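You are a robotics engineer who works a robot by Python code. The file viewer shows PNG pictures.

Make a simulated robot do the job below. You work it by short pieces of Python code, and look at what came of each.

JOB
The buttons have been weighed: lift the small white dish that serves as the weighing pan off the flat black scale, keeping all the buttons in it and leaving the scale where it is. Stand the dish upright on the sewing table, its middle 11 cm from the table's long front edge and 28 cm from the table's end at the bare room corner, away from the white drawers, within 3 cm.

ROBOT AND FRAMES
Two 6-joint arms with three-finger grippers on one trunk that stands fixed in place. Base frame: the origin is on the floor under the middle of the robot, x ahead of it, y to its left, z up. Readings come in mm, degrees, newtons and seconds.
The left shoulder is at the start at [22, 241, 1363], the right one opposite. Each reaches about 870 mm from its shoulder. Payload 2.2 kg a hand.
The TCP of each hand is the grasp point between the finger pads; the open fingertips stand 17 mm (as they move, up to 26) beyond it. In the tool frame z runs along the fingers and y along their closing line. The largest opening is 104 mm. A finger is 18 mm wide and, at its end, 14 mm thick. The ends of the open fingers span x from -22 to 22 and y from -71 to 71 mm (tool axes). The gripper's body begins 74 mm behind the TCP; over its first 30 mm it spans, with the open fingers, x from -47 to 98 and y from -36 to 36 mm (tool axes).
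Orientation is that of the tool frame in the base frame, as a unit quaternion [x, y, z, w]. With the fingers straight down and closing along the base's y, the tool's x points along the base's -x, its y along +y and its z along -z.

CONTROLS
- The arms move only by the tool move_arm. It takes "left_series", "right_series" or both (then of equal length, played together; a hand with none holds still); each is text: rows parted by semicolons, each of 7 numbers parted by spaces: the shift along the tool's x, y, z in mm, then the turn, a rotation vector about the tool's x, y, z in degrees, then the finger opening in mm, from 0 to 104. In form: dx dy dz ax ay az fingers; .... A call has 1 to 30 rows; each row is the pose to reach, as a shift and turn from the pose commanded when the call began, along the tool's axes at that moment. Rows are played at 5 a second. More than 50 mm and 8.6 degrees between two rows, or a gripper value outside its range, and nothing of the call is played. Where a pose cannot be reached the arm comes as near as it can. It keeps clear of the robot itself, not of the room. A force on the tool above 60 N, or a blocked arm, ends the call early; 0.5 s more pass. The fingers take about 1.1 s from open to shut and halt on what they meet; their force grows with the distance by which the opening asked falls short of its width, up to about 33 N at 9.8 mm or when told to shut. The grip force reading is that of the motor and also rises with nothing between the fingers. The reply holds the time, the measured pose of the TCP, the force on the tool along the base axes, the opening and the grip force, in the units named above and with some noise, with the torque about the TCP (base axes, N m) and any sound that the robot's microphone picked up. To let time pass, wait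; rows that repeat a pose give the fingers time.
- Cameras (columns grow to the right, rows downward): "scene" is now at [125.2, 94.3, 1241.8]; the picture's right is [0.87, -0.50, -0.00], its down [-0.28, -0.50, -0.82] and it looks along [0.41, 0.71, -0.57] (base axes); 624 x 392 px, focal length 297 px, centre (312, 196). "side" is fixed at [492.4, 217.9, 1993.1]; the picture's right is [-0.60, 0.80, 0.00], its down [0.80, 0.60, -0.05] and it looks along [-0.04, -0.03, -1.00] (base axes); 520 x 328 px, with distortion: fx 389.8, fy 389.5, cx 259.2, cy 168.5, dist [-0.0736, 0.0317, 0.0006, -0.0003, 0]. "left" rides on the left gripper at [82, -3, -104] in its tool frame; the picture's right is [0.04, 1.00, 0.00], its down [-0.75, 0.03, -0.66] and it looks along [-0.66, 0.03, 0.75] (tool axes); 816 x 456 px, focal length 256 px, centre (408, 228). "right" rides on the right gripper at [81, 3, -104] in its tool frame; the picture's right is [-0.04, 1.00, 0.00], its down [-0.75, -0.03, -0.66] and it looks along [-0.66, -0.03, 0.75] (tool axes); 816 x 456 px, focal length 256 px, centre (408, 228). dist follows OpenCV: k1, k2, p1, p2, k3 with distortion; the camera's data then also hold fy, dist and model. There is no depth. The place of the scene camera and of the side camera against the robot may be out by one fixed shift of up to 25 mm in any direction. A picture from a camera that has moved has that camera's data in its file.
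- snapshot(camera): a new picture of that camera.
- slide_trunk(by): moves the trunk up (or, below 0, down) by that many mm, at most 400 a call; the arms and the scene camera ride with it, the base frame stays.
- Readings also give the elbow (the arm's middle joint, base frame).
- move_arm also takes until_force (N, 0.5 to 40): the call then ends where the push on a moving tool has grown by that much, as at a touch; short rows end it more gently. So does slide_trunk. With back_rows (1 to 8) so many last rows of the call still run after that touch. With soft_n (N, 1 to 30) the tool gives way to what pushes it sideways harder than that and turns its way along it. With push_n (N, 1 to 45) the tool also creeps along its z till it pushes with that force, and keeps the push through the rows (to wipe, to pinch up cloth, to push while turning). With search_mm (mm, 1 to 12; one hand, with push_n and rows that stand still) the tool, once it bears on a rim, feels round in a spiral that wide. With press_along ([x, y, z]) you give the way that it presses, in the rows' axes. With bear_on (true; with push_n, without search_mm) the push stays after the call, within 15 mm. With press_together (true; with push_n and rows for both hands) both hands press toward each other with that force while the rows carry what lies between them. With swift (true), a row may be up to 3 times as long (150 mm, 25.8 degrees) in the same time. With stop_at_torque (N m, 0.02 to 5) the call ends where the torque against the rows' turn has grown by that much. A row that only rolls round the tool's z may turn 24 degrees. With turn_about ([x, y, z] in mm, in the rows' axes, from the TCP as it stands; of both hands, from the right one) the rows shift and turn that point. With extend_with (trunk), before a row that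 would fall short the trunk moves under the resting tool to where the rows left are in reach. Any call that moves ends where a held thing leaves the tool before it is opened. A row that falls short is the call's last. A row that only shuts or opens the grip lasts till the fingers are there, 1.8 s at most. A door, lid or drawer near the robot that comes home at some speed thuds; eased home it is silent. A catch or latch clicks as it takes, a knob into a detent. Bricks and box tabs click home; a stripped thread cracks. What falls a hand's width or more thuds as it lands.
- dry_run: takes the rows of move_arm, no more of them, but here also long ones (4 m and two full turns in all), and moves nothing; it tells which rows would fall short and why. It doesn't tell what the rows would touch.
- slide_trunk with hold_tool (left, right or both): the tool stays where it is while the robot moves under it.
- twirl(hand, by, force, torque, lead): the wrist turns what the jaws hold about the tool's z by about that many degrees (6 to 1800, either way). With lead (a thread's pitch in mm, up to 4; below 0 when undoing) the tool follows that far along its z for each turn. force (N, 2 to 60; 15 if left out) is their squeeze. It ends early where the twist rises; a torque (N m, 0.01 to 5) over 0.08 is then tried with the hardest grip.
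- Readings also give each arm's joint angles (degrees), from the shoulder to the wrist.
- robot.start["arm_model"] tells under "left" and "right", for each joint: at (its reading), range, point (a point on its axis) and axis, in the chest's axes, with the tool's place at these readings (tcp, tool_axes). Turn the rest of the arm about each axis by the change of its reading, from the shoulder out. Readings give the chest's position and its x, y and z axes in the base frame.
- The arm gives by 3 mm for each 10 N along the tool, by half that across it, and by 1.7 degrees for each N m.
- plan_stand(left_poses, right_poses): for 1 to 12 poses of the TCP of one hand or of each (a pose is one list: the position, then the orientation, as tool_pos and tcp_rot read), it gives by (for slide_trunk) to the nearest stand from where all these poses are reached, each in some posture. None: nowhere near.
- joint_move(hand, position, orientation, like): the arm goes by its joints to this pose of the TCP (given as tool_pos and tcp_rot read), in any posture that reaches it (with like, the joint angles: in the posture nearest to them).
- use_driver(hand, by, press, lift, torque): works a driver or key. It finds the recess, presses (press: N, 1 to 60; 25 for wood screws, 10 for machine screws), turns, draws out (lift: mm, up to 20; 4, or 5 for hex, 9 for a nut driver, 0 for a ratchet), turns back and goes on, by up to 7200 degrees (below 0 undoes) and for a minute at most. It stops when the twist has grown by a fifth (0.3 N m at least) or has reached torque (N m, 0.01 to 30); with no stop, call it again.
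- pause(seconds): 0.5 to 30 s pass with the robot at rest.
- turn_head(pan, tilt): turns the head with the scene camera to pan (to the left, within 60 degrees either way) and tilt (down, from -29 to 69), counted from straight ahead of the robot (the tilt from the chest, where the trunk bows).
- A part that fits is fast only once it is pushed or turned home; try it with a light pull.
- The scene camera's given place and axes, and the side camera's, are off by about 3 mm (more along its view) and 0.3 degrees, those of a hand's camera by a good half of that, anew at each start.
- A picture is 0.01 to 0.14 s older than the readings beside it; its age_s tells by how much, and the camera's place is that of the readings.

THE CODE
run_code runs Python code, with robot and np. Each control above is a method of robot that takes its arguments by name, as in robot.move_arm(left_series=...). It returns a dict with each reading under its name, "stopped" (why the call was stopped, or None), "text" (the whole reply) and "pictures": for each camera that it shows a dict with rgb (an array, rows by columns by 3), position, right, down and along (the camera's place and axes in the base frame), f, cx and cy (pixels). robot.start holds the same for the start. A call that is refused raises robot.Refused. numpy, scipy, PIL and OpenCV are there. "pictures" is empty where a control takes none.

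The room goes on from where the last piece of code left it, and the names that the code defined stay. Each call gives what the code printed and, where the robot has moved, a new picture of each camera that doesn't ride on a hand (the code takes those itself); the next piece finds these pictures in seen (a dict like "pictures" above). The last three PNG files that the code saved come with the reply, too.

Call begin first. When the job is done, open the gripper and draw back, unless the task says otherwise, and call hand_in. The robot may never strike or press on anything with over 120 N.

Request:
begin()

```text
The code runs in /workdir/runs/start0.
time_s: 0.0
left_tool_pos: [317.4, 421.3, 1075.9]
left_tcp_rot: [-0.001, 1.0, 0.0, 0.001]
left_ft_force: [-0.2, -0.5, 0.3]
left_moment: [-0.01, 0.0, -0.03]
left_width: 104.1
left_finger_force: 0.0
left_joint angles: [-11.1, 85.6, 0.0, 126.3, 79.6, -83.3, 36.5]
left_elbow: [46.7, 581.6, 1328.9]
right_tool_pos: [485.6, -405.1, 986.0]
right_tcp_rot: [0.0, 1.0, 0.0, 0.0]
right_ft_force: [-0.3, -0.5, -0.4]
right_moment: [0.0, -0.02, -0.01]
right_width: 104.1
right_finger_force: 0.1
right_joint angles: [26.3, 25.2, 0.0, 87.8, 24.7, -113.7, -1.1]
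right_elbow: [184.8, -387.3, 1096.4]
trunk travel left (down, up): [-555.0, 187.0]
chest position: [3.0, -0.0, 1363.5]
chest axes: [[1.0, 0.0, -0.0096], [0.0, 1.0, -0.0001], [0.0096, 0.0001, 1.0]]
head pan, tilt: [60.2, 34.9]
at 0 s; pictures: scene, side
```

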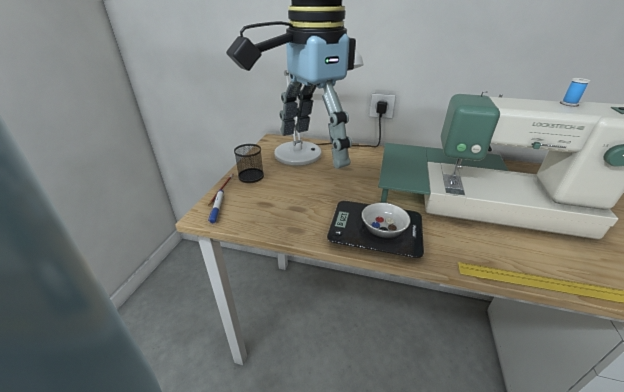

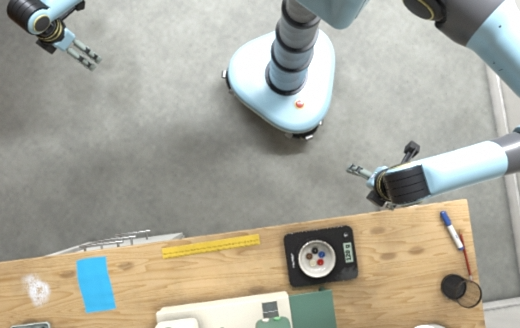

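```python
from PIL import Image
import cv2, os
print(robot.start.keys())
print(robot.start['arm_model'])
P={}
for c in ['scene','side','left','right']:
    r=robot.snapshot(camera=c)
    P[c]=r['pictures'][c]
    print(c,{k:v for k,v in P[c].items() if k!='rgb'})
def save(p,name,s=2,box=None):
    im=Image.fromarray(np.array(p['rgb']).astype(np.uint8))
    if box: im=im.crop(box)
    im=im.resize((int(im.width*s),int(im.height*s)),Image.BICUBIC)
    im.save(name)
save(P['scene'],'scene.png',2.5);save(P['side'],'side.png',3);save(P['left'],'left.png',2)
```

```text
dict_keys(['stopped', 'text', 'time_s', 'left_tool_pos', 'left_tcp_rot', 'left_ft_force', 'left_moment', 'left_width', 'left_finger_force', 'left_joint angles', 'left_elbow', 'right_tool_pos', 'right_tcp_rot', 'right_ft_force', 'right_moment', 'right_width', 'right_finger_force', 'right_joint angles', 'right_elbow', 'trunk travel left (down, up)', 'chest position', 'chest axes', 'head pan, tilt', 'pictures', 'arm_model'])
{'left': {'at': [-11.05, 85.59, 0.0, 126.33, 79.56, -83.29, 36.49], 'range': [[-66.0, 170.0], [-23.0, 147.0], [0.0, 0.0], [2.0, 144.0], [-164.0, 164.0], [-115.0, 115.0], [-172.0, 172.0]], 'point': [[19.6, 170.1, 0.3], [19.6, 241.1, 0.3], [18.1, 343.7, -7.5], [44.4, 583.3, -31.4], [142.8, 547.8, -47.8], [315.0, 420.6, -71.4], [315.5, 420.6, -126.4]], 'axis': [[0.0, -1.0, -0.0001], [0.9815, 0.0, -0.1914], [0.0, 0.0, 0.0], [-0.1908, -0.0768, -0.9786], [-0.7994, 0.5907, 0.1095], [-0.5948, -0.8039, -0.0061], [-0.0095, -0.0005, 1.0]], 'slides': [False, False, False, False, False, False, False], 'tcp': [317.0, 420.7, -283.6], 'tool_axes': [[-1.0, 0.0001, -0.0095], [0.0001, 1.0, 0.0005], [0.0095, 0.0005, -1.0]]}, 'right': {'at': [26.27, 25.23, 0.0, 87.76, 24.75, -113.73, -1.12], 'range': [[-66.0, 170.0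], [-23.0, 147.0], [0.0, 0.0], [2.0, 144.0], [-164.0, 164.0], [-115.0, 115.0], [-172.0, 172.0]], 'point': [[19.6, -170.3, 0.2], [19.6, -241.3, 0.2], [60.8, -285.2, -83.3], [184.4, -387.5, -264.7], [287.9, -402.2, -248.2], [484.3, -405.8, -159.7], [484.8, -405.8, -214.7]], 'axis': [[0.0, -1.0, -0.0001], [-0.8966, 0.0, -0.4429], [0.0, 0.0, 0.0], [-0.1888, -0.9047, 0.3821], [0.9116, -0.0167, 0.4108], [-0.0185, -0.9998, 0.0004], [0.0092, -0.0006, -1.0]], 'slides': [False, False, False, False, False, False, False], 'tcp': [486.2, -405.9, -371.9], 'tool_axes': [[-1.0, -0.0011, -0.0092], [-0.0011, 1.0, -0.0006], [0.0092, -0.0006, -1.0]]}}
scene {'position': array([ 125.2,   94.3, 1241.8]), 'right': array([ 8.674e-01, -4.976e-01, -2.000e-04]), 'down': array([-0.2847, -0.496 , -0.8203]), 'along': array([ 0.4081,  0.7116, -0.5719]), 'f': 297.2, 'cx': 312.0, 'cy': 196.0, 'age_s': 0.051}
side {'position': array([ 492.4,  217.9, 1993.1]), 'right': array([-0.6032,  0.7976,  0.    ]), 'down': array([ 0.7964,  0.6024, -0.0537]), 'along': array([-0.0428, -0.0324, -0.9986]), 'f': 389.8, 'cx': 259.2, 'cy': 168.5, 'fy': 389.5, 'dist': array([-0.0736,  0.0317,  0.0006, -0.0003,  0.    ]), 'model': 'radial', 'age_s': 0.022}
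left {'position': array([ 236. ,  417.9, 1180. ]), 'right': array([-3.830e-02,  9.993e-01,  2.000e-04]), 'down': array([0.7546, 0.0288, 0.6556]), 'along': array([ 0.6551,  0.0252, -0.7552]), 'f': 255.9, 'cx': 408.0, 'cy': 228.0, 'age_s': 0.053}
right {'position': array([ 406.4, -402.9, 1091.1]), 'right': array([ 0.0388,  0.9992, -0.0012]), 'down': array([ 0.7551, -0.0285,  0.655 ]), 'along': array([ 0.6545, -0.0263, -0.7556]), 'f': 255.9, 'cx': 408.0, 'cy': 228.0, 'age_s': 0.024}
at 0 s; pictures: scene.png, side.png, left.png
```

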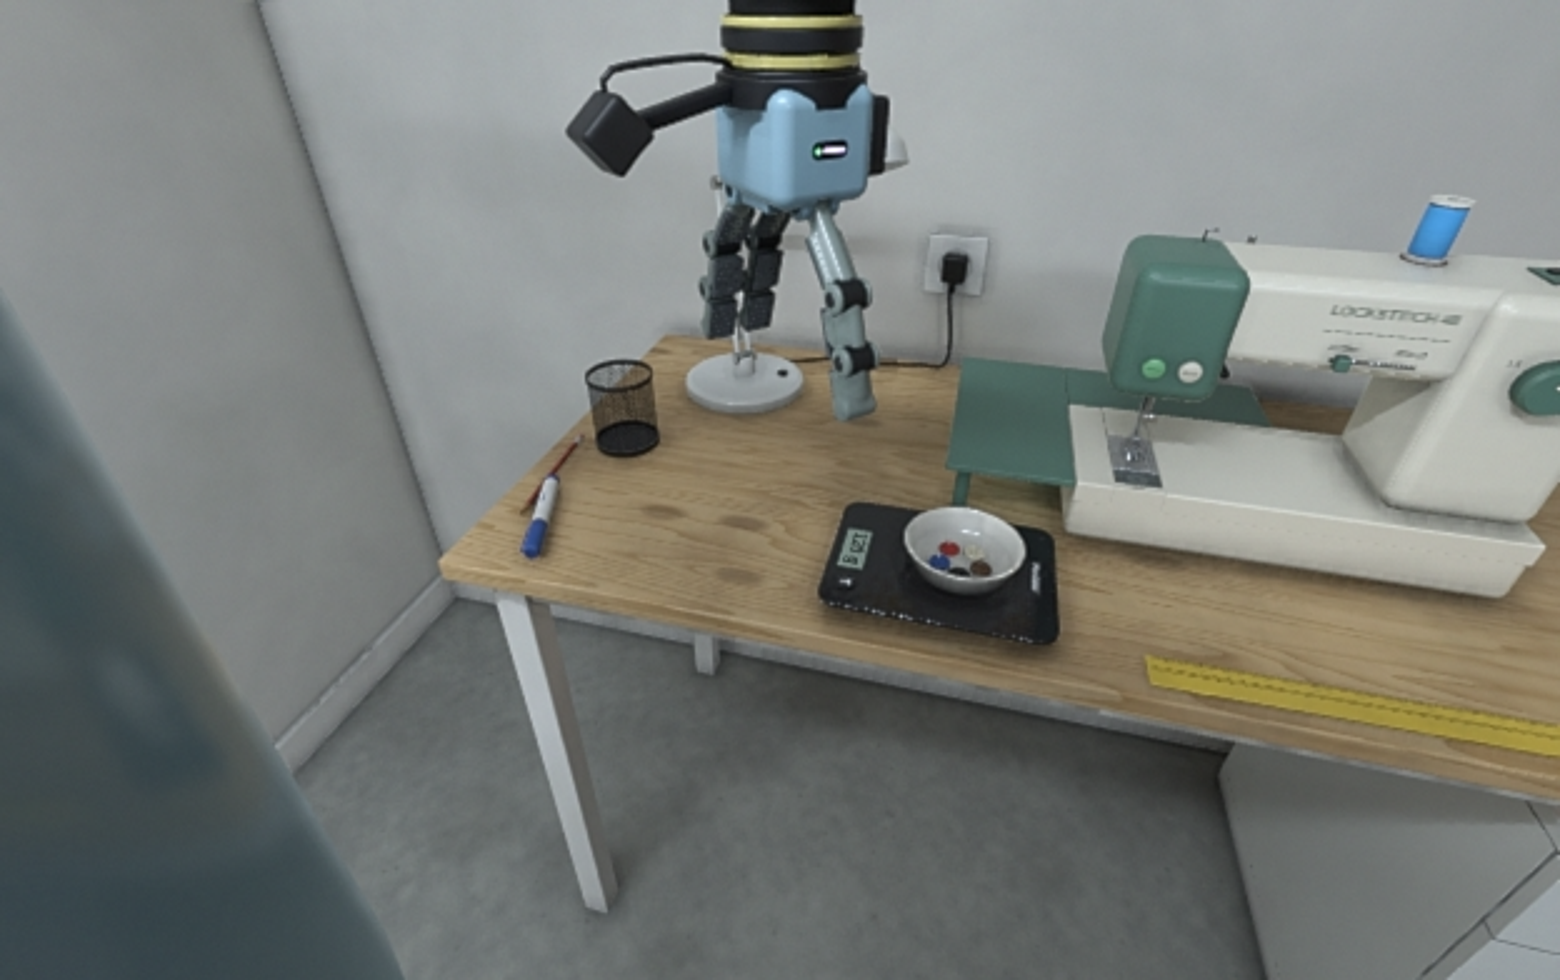

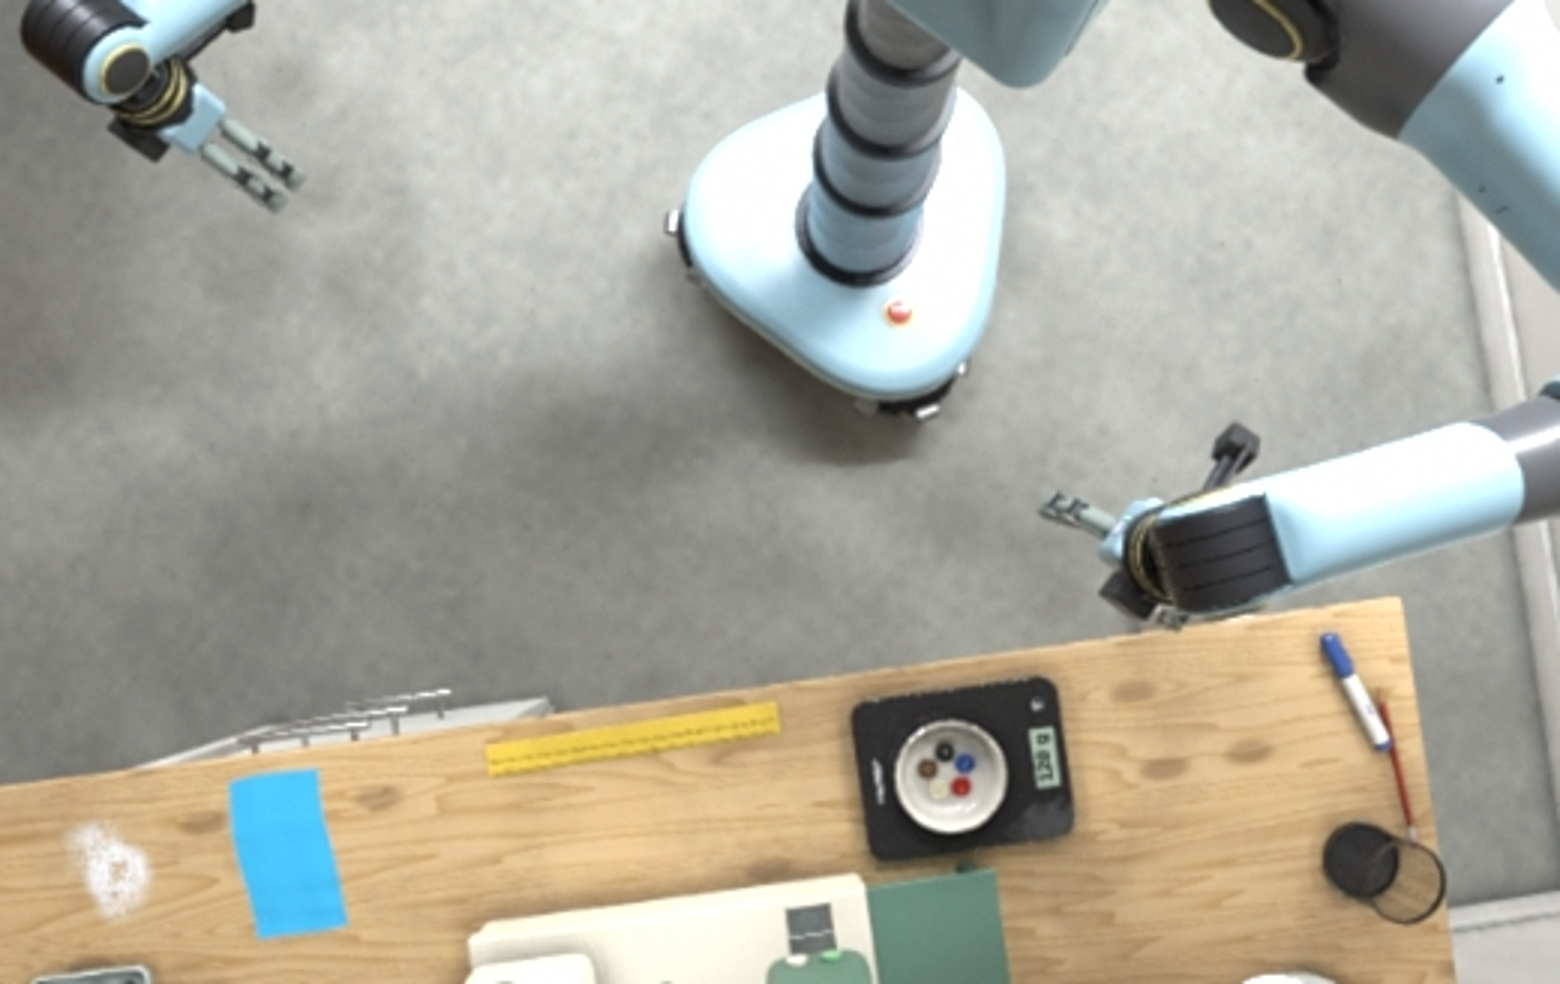

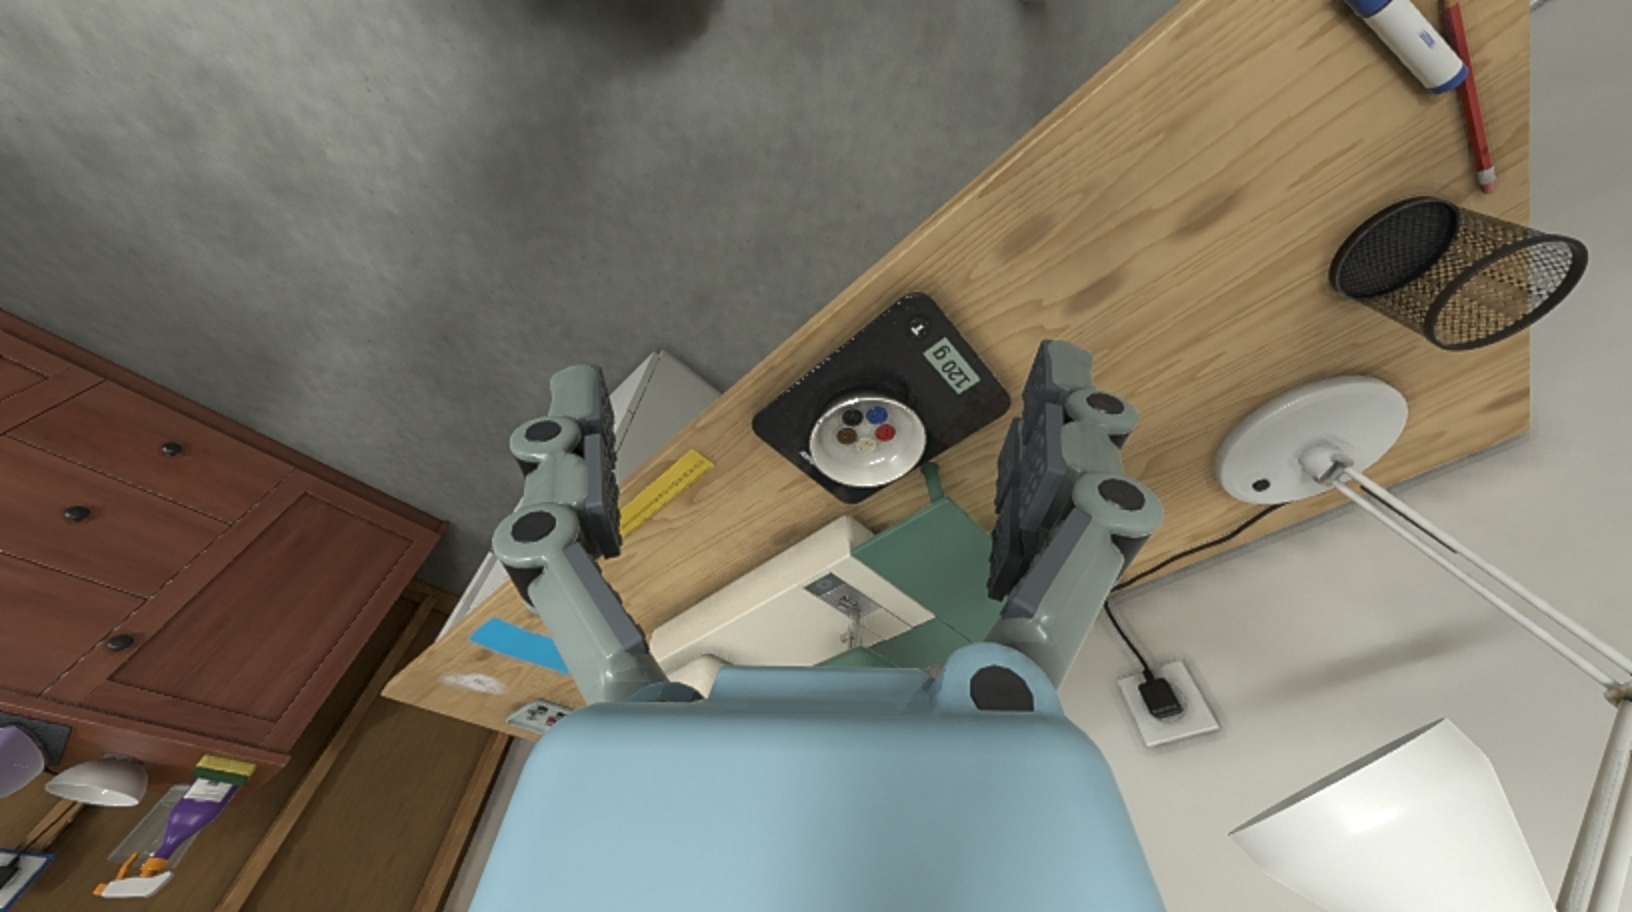

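```python
from scipy.spatial.transform import Rotation as R
def ray(p,u,v,s=1):
    u=(u+0.5)/s-0.5 if False else u/s; v=v/s
    fy=p.get('fy',p['f'])
    x=(u-p['cx'])/p['f']; y=(v-p['cy'])/fy
    if 'dist' in p:
        K=np.array([[p['f'],0,p['cx']],[0,fy,p['cy']],[0,0,1]])
        x,y=cv2.undistortPoints(np.array([[[u,v]]],float),K,np.array(p['dist'])).ravel()
    d=x*np.array(p['right'])+y*np.array(p['down'])+np.array(p['along'])
    return np.array(p['position'],float),d/np.linalg.norm(d)
def tri(rays):
    A=np.zeros((3,3));b=np.zeros(3)
    for o,d in rays:
        M=np.eye(3)-np.outer(d,d);A+=M;b+=M@o
    X=np.linalg.solve(A,b)
    return X,[round(float(np.linalg.norm(np.cross(X-o,d))),1) for o,d in rays]
def onz(p,u,v,z,s=1):
    o,d=ray(p,u,v,s); return o+d*(z-o[2])/d[2]
def proj(p,X):
    d=np.array(X)-np.array(p['position'])
    x,y,z=d@p['right'],d@p['down'],d@p['along']
    x/=z;y/=z
    if 'dist' in p:
        k1,k2,p1,p2,k3=p['dist'];r2=x*x+y*y
        c=1+k1*r2+k2*r2**2+k3*r2**3
        x,y=x*c+2*p1*x*y+p2*(r2+2*x*x),y*c+p1*(r2+2*y*y)+2*p2*x*y
    return np.array([p['cx']+p['f']*x,p['cy']+p.get('fy',p['f'])*y])
np.set_printoptions(precision=1,suppress=True)
F={'red':((949,549),(961,787),(885,432)),'blue':((939,562),(964,763),(877,414)),'brown':((981,568),(927,769),(847,436)),
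'T':((846,581),(1037,705),(918,328)),'knot1':((738,576),(1135,691),(1027,236)),'knot2':((745,522),(1163,768),(1097,291)),'knot3':((662,512),(1246,747),(1207,211)),
'rulerA':((1146,657),(779,731),(714,463)),'rulerB':((1149,684),(776,703),(696,449)),'penciltip':((581,438),(1413,835),(1488,186))}
for k,(a,b,c) in F.items():
    ra,rb,rc=ray(P['scene'],*a,2.5),ray(P['side'],*b,3),ray(P['left'],*c,2)
    print(k,tri([ra,rb,rc]),'sc-left',tri([ra,rc]),'side-left',tri([rb,rc]),'sc-side',tri([ra,rb]))
print(tri([ray(P['scene'],441,564,2.5),ray(P['side'],1400,598,3)]))
```

```text
red (array([557. , 504.9, 771. ]), [2.7, 2.8, 4.4]) sc-left (array([546.9, 498.3, 781.6]), [0.5, 0.5]) side-left (array([558.8, 504.3, 768.2]), [3.3, 3.3]) sc-side (array([558.3, 508.4, 768.8]), [1.0, 1.0])
blue (array([534.8, 493.4, 771.4]), [3.0, 2.5, 3.8]) sc-left (array([525.4, 487.8, 781.7]), [0.3, 0.3]) side-left (array([537. , 492.9, 767.2]), [2.5, 2.5]) sc-side (array([536.1, 496.3, 769.9]), [1.7, 1.7])
brown (array([562.9, 465.8, 772.5]), [2.7, 2.5, 3.9]) sc-left (array([553.5, 461. , 782.1]), [0.1, 0.1]) side-left (array([564.9, 465.1, 769. ]), [2.7, 2.7]) sc-side (array([564.4, 468.7, 770.8]), [1.4, 1.4])
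T (array([441.7, 518.1, 770. ]), [1.7, 2.3, 3.3]) sc-left (array([436.3, 513. , 777.8]), [0.4, 0.4]) side-left (array([442.9, 518.3, 766.2]), [2.6, 2.6]) sc-side (array([442.6, 520.9, 768.4]), [0.6, 0.6])
knot1 (array([367.1, 598.4, 748.1]), [1.0, 2.5, 3.3]) sc-left (array([364.1, 592.1, 755.2]), [0.9, 0.9]) side-left (array([367.6, 598.9, 745.3]), [2.8, 2.8]) sc-side (array([367.2, 601.2, 746.6]), [0.2, 0.2])
knot2 (array([413.5, 673.8, 746.4]), [1.8, 1.3, 2.8]) sc-left (array([408.4, 665.6, 755.8]), [0.9, 0.9]) side-left (array([414.5, 676.8, 738.1]), [0.8, 0.8]) sc-side (array([414.3, 674.4, 747.8]), [0.6, 0.6])
knot3 (array([342.3, 732.1, 749.8]), [2.2, 1.1, 1.9]) sc-left (array([339.5, 725. , 756.9]), [1.3, 1.3]) side-left (array([343.3, 733.6, 745.4]), [0.7, 0.7]) sc-side (array([342.2, 733.2, 750. ]), [1.4, 1.4])
rulerA (array([625.7, 321.6, 751.1]), [2.9, 2.9, 4.3]) sc-left (array([615.3, 320.1, 760.4]), [0.6, 0.6]) side-left (array([627.7, 320.1, 747.4]), [3.1, 3.1]) sc-side (array([628.1, 324.1, 749.2]), [1.4, 1.4])
rulerB (array([605.2, 302.1, 749.4]), [2.2, 1.8, 2.4]) sc-left (array([598.8, 301.6, 755.4]), [0.4, 0.4]) side-left (array([606.4, 301. , 748. ]), [1.7, 1.7]) sc-side (array([606.7, 303.8, 747.1]), [1.3, 1.3])
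penciltip (array([312.9, 933.4, 751.8]), [1.2, 2.8, 3.7]) sc-left (array([315.7, 940.9, 745.7]), [2.2, 2.2]) side-left (array([313.5, 930.8, 755.3]), [3.1, 3.1]) sc-side (array([311.1, 934.6, 751. ]), [1.1, 1.1])
(array([111.5, 778.4, 740. ]), [1.6, 1.6])
at 0 s; pictures: none, as the robot has not moved
```

```python
Z=750
for nm,p,s,pts in [('side',P['side'],3,[(1400,598),(1300,609),(900,665),(600,705),(0,787),(1420,740),(1455,980)]),('scene',P['scene'],2.5,[(441,564),(800,634),(1200,713),(1560,786),(665,337)]),('left',P['left'],2,[(1180,0),(900,242),(720,397),(383,694),(1529,429),(1529,20)])]:
    for q in pts: print(nm,q,onz(p,*q,Z,s))
print('rim',tri([ray(P['scene'],965,541,2.5),ray(P['side'],951,776,3),ray(P['left'],868,441,2)]))
save(P['scene'],'a.png',10,(320,190,440,265));save(P['side'],'b.png',10,(270,215,370,295));save(P['left'],'c.png',8,(365,135,515,260))
```

```text
side (1400, 598) [112.9 774.6 750. ]
side (1300, 609) [189.2 692.7 750. ]
side (900, 665) [495.9 383.1 750. ]
side (600, 705) [721.3 155.3 750. ]
side (0, 787) [1189.9 -309.6  750. ]
side (1420, 740) [223.4 882.  750. ]
side (1455, 980) [ 407.2 1065.3  750. ]
scene (441, 564) [113.1 763.5 750. ]
scene (800, 634) [378.4 499.4 750. ]
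scene (1200, 713) [613.8 263.5 750. ]
scene (1560, 786) [784.6  89.7 750. ]
scene (665, 337) [ 531.  1181.5  750. ]
left (1180, 0) [221.7 646.  750. ]
left (900, 242) [375.2 491.9 750. ]
left (720, 397) [533.8 332.2 750. ]
left (383, 694) [1227.2 -352.2  750. ]
left (1529, 429) [ 542.1 1189.   750. ]
left (1529, 20) [222.5 873.9 750. ]
rim (array([552.8, 484.5, 795.2]), [2.6, 2.7, 4.9])
at 0 s; pictures: a.png, b.png, c.png
```

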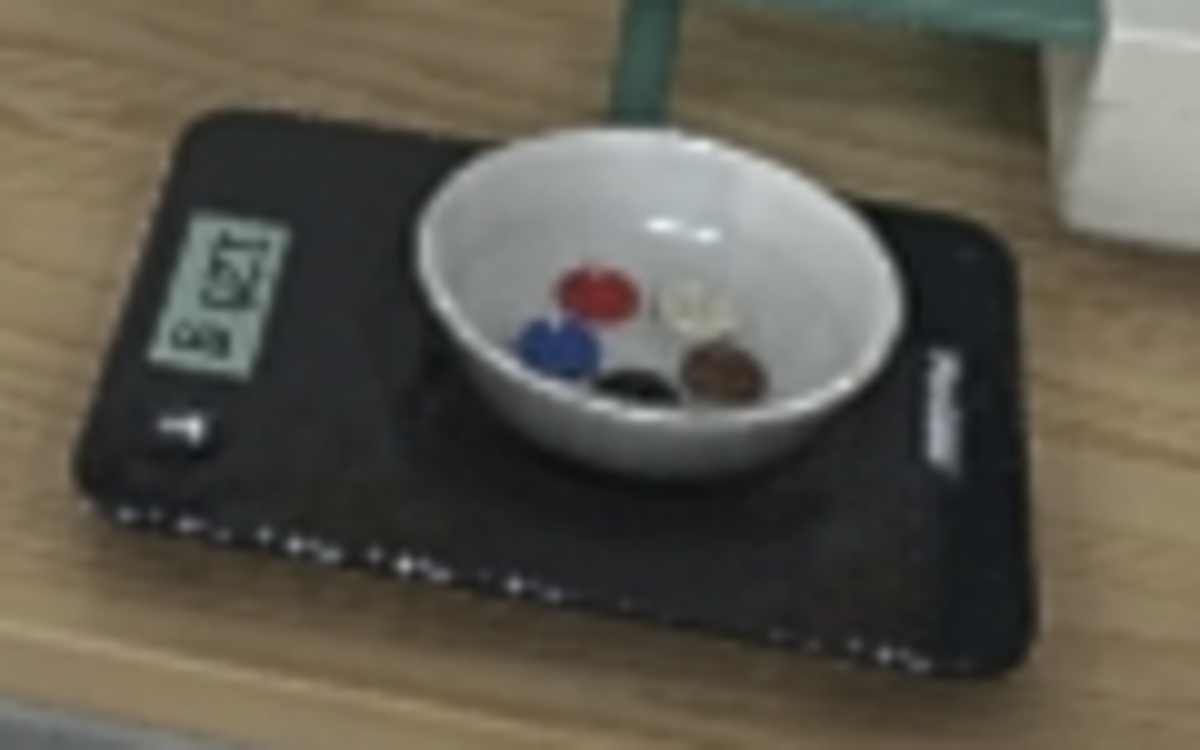

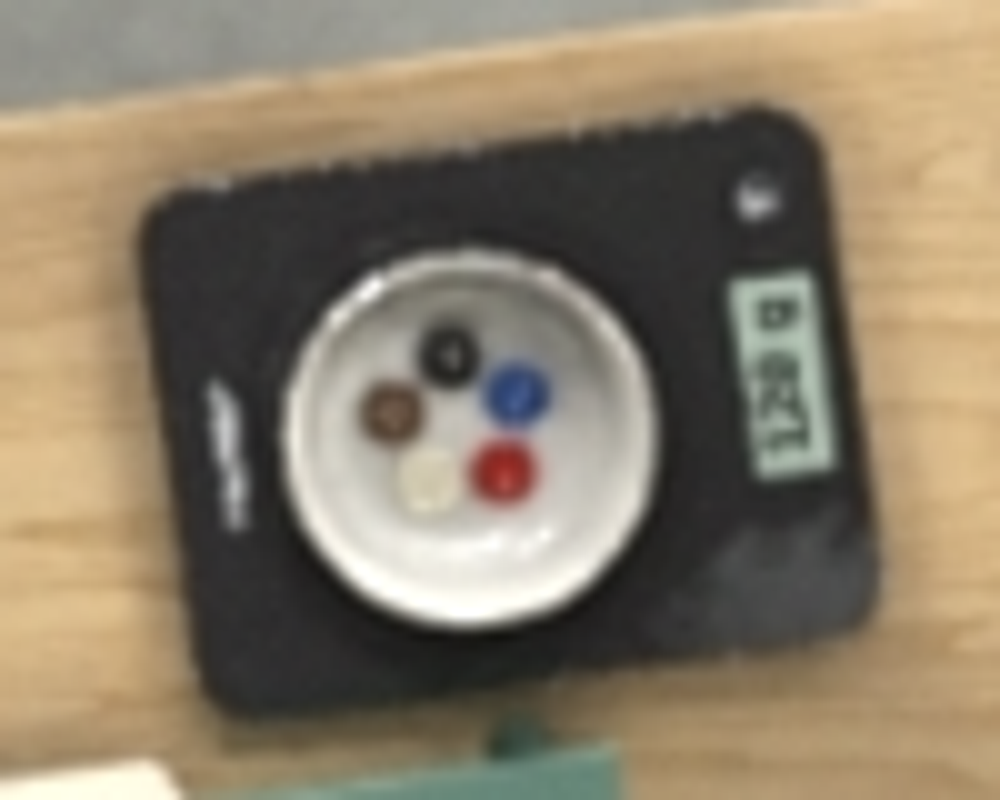

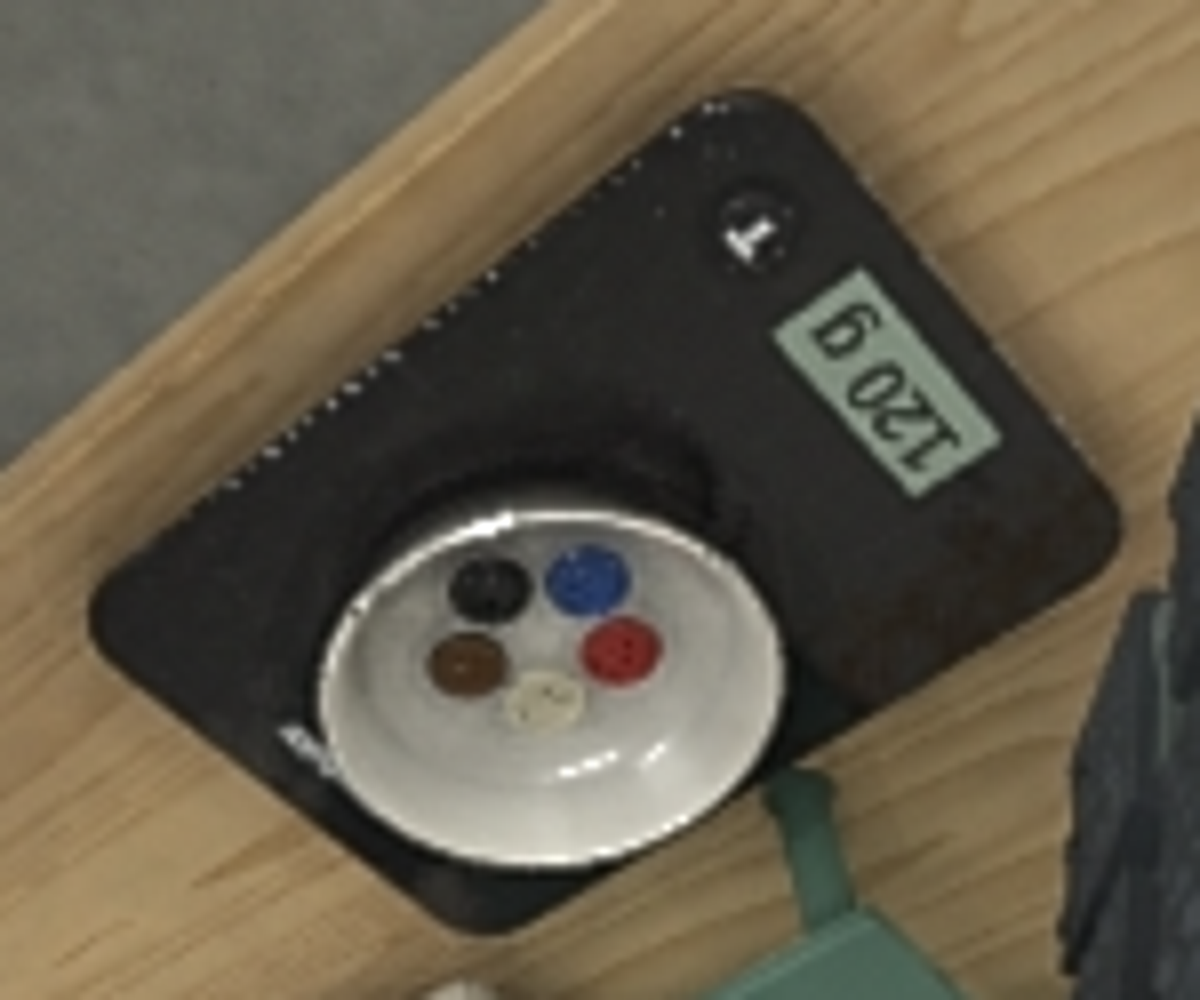

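```python
E=np.array([1,-1,0])/2**.5; N=np.array([1,1,0])/2**.5; UP=np.array([0,0,1.])
C=np.array([110,762,0.])
def T(e,n,z): return C+e*E+n*N+z*UP
def toT(X): d=np.array(X)-C; return np.array([d@E,d@N,d[2]])
R0=R.from_matrix(np.array([-N,-E,-UP]).T)
last=robot.start
def pose(h='left'): return np.array(last[h+'_tool_pos'],float),R.from_quat(last[h+'_tcp_rot'])
def rows_to(p1,R1,w,h='left',step=30,astep=6,hold=0,ease=False,nmin=1,start=None):
    p0,Ra=start if start else pose(h)
    d=Ra.inv().apply(np.array(p1)-p0); rv=(Ra.inv()*R1).as_rotvec(degrees=True)
    k=1.57 if ease else 1
    n=max(nmin,int(np.ceil(k*np.linalg.norm(d)/step)),int(np.ceil(k*np.linalg.norm(rv)/astep)))
    ts=np.arange(1,n+1)/n
    if ease: ts=(1-np.cos(np.pi*ts))/2
    ts=list(ts)+[1]*hold
    return '; '.join(' '.join('%.2f'%x for x in list(d*t)+list(rv*t)+[w]) for t in ts)
def rep(r,h='left'):
    Rr=R.from_quat(r[h+'_tcp_rot'])
    print('t',r['time_s'],'stop',r['stopped'],'pos',r[h+'_tool_pos'],'T',toT(r[h+'_tool_pos']),'F',r[h+'_ft_force'],'M',r[h+'_moment'],'w',r[h+'_width'],'gf',r[h+'_finger_force'],'J',r[h+'_joint angles'],'elbow',r[h+'_elbow'])
    for l in r['text'].split('\n'):
        if 'sound' in l.lower() or 'heard' in l.lower(): print(l)
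def go(p1,R1,w,h='left',kw={},**k):
    global last
    s=rows_to(p1,R1,w,h,**k)
    last=robot.move_arm(**{h+'_series':s},**kw); rep(last,h); return last
def dry(p1,R1,w,h='left',**k):
    print(robot.dry_run(**{h+'_series':rows_to(p1,R1,w,h,**k)})['text'])
def snap(c): return robot.snapshot(camera=c)['pictures'][c]
print(toT(pose()[0]))
print('machine head',toT(tri([ray(P['scene'],1154,370,2.5),ray(P['side'],833,957,3)])[0]))
print('shade',tri([ray(P['scene'],907,162,2.5),ray(P['left'],1230,833,2)]))
dry(T(400,0,1020),R0,104)
r=go(T(400,0,1020),R0,104)
print(r['text'])
V=[snap('left')]; save(V[-1],'left.png',2)
```

```text
[ 387.6  -94.3 1075.9]
machine head [653.6 236.8 938.7]
shade (array([ 597.4,  679.7, 1096.6]), [0.1, 0.1])
every row is in reach
t 2.2 stop None pos [392.2, 478.9, 1019.7] T [ 399.7   -0.6 1019.7] F [0.0, -0.1, -0.2] M [-0.03, -0.01, -0.01] w 104.1 gf 0.1 J [9.5, 51.8, 0.0, 102.9, 54.2, -107.0, 55.3] elbow [84.0, 509.5, 1156.2]
time_s: 2.2
left_tool_pos: [392.2, 478.9, 1019.7]
left_tcp_rot: [-0.38, 0.925, 0.002, -0.003]
left_ft_force: [0.0, -0.1, -0.2]
left_moment: [-0.03, -0.01, -0.01]
left_width: 104.1
left_finger_force: 0.1
left_joint angles: [9.5, 51.8, 0.0, 102.9, 54.2, -107.0, 55.3]
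left_elbow: [84.0, 509.5, 1156.2]
right_tool_pos: [485.7, -405.0, 985.7]
right_tcp_rot: [0.0, 1.0, -0.001, -0.001]
right_ft_force: [-0.1, 0.3, 0.6]
right_moment: [-0.01, 0.0, -0.02]
right_width: 104.1
right_finger_force: 0.1
right_joint angles: [26.3, 25.2, 0.0, 87.6, 24.7, -113.7, -1.2]
right_elbow: [184.8, -387.3, 1096.4]
left joints allow a turn about the tool's z of: [220.0, -110.0]
trunk travel left (down, up): [-555.0, 187.0]
chest position: [2.8, -0.0, 1363.5]
chest axes: [[1.0, 0.0, -0.0094], [0.0, 1.0, -0.0001], [0.0094, 0.0001, 1.0]]
head pan, tilt: [60.2, 34.9]
at 2 s; pictures: scene, side, left.png
```

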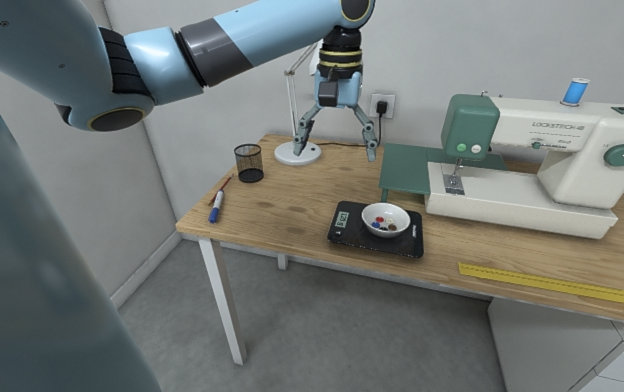

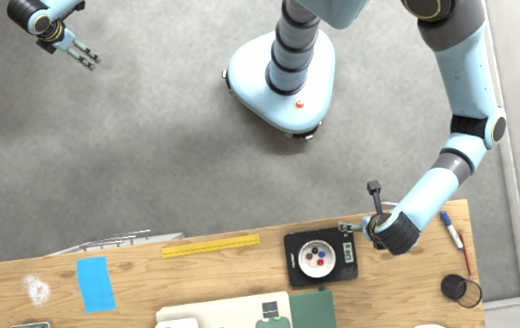

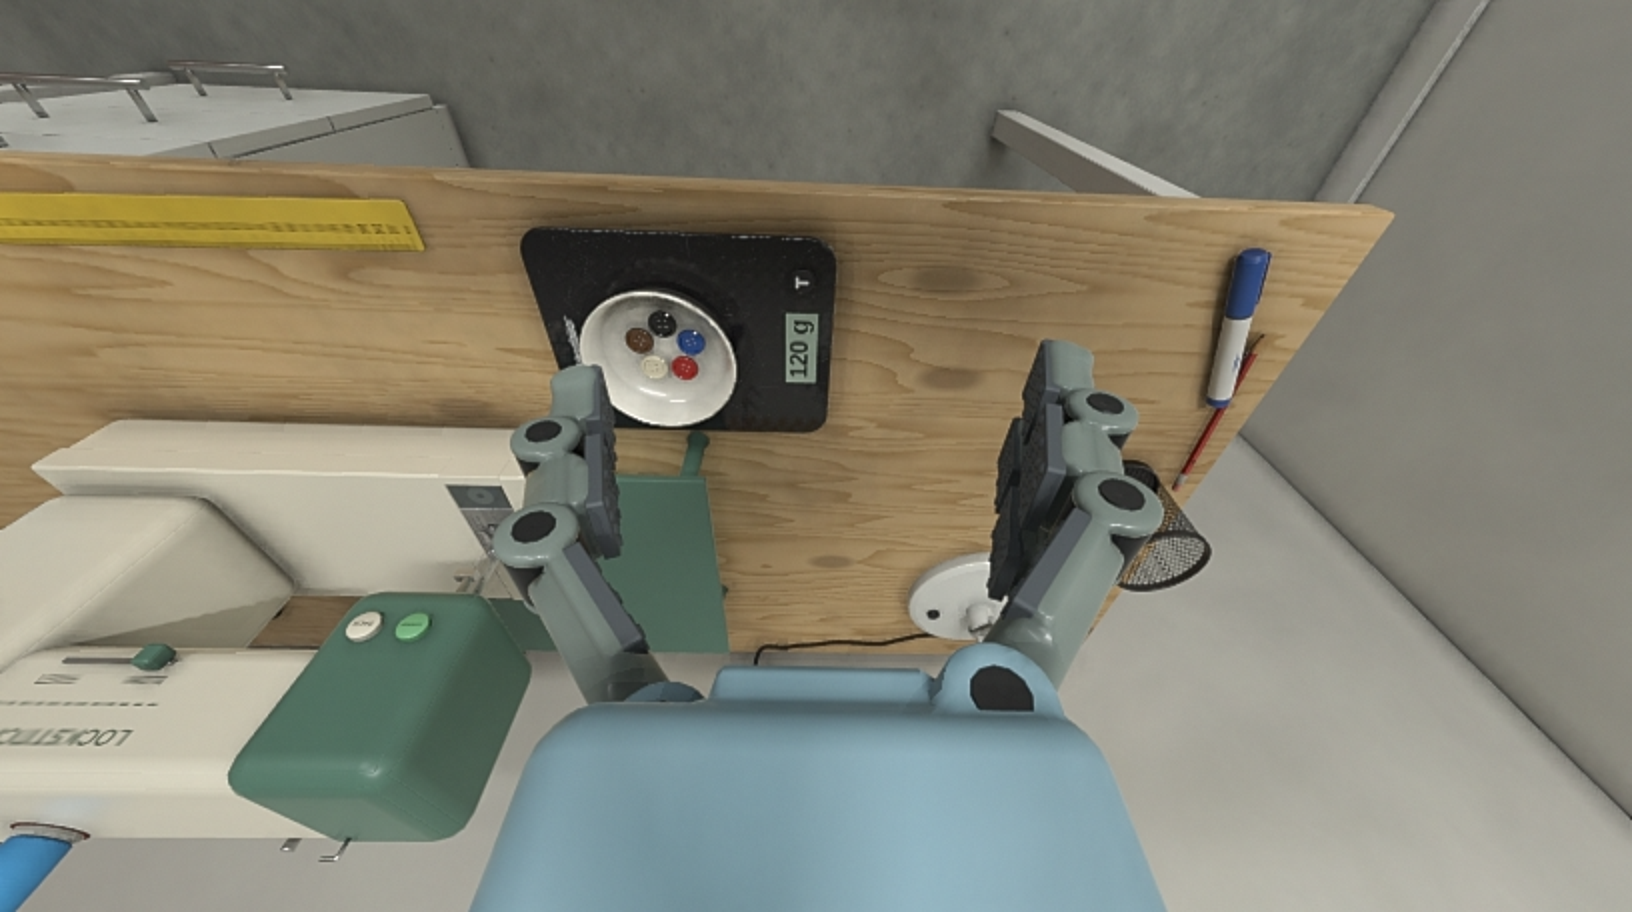

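```python
r=go(T(505,10,900),R0,104)
V.append(snap('left')); save(V[-1],'left.png',2)
def Rpitch(th): return R.from_rotvec(E*th,degrees=True)*R0
print(Rpitch(35).as_matrix().T@N, Rpitch(35).as_matrix().T@UP)
dry(T(505,-10,815),Rpitch(35),104)
```

```text
t 3.9 stop None pos [475.6, 411.3, 900.1] T [506.5  10.5 900.1] F [0.7, 0.4, 0.0] M [-0.01, 0.03, -0.03] w 104.1 gf 0.1 J [20.7, 23.5, 0.0, 80.4, 22.4, -101.2, 41.3] elbow [160.8, 379.1, 1079.8]
[-0.8  0.   0.6] [-0.6  0.  -0.8]
every row is in reach
at 4 s; pictures: scene, side, left.png
```

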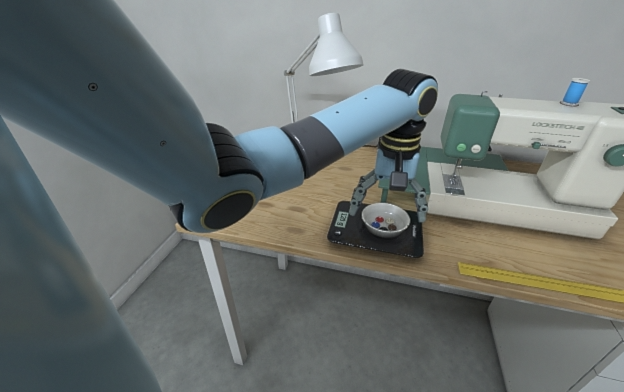

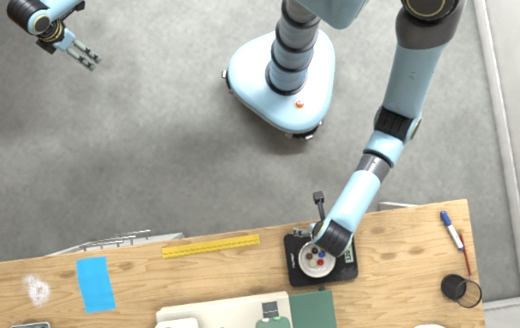

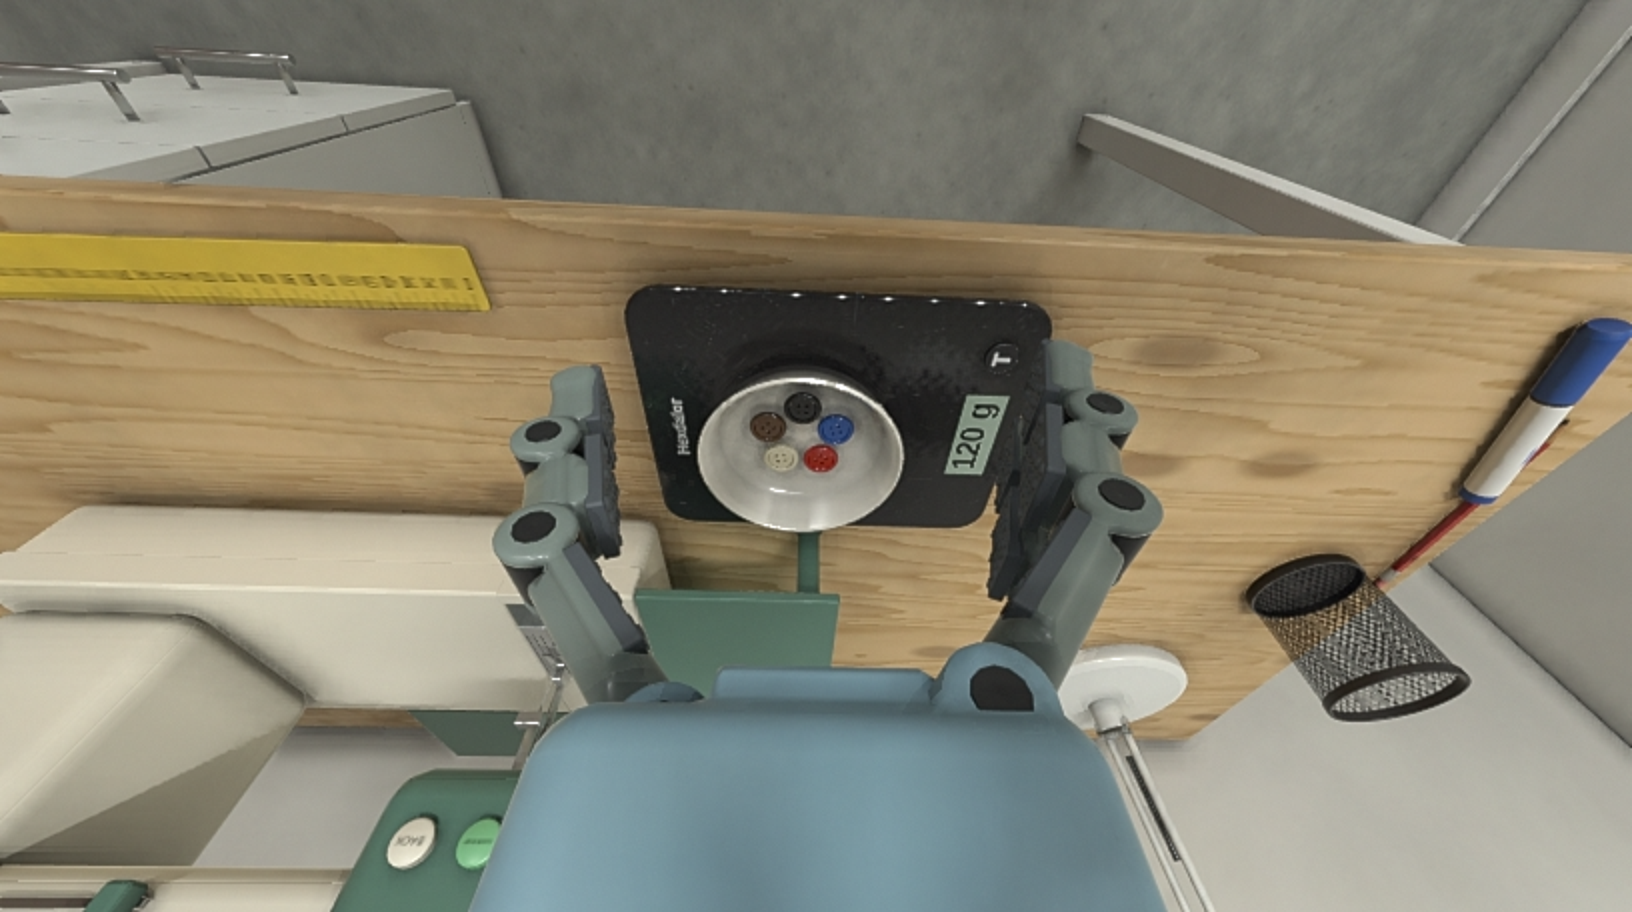

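```python
r=go(T(505,-15,815),Rpitch(35),104)
V.append(snap('left')); save(V[-1],'left.png',2)
print({k:v for k,v in V[-1].items() if k!='rgb'})
u,v=proj(V[-1],[550,483,785]); print(u,v)
box=(int(u)-90,int(v)-55,int(u)+90,int(v)+55); print(box)
save(V[-1],'c.png',8,box)
save(V[1],'b.png',8,(330,165,480,285))
```

```text
t 5.6 stop None pos [456.3, 392.8, 816.5] T [505.9 -16.2 816.5] F [0.0, -0.8, 1.0] M [0.01, -0.02, 0.02] w 104.1 gf 0.0 J [0.6, 10.2, 0.0, 89.1, -16.2, -65.2, 50.9] elbow [53.0, 299.2, 1026.2]
{'position': array([368.7, 302.6, 855.5]), 'right': array([-0.7,  0.7, -0. ]), 'down': array([0.1, 0.2, 1. ]), 'along': array([ 0.7,  0.7, -0.2]), 'f': 255.9, 'cx': 408.0, 'cy': 228.0, 'age_s': 0.053}
401.3912140922856 221.4230368465528
(311, 166, 491, 276)
at 6 s; pictures: scene, side, left.png, c.png, b.png
```

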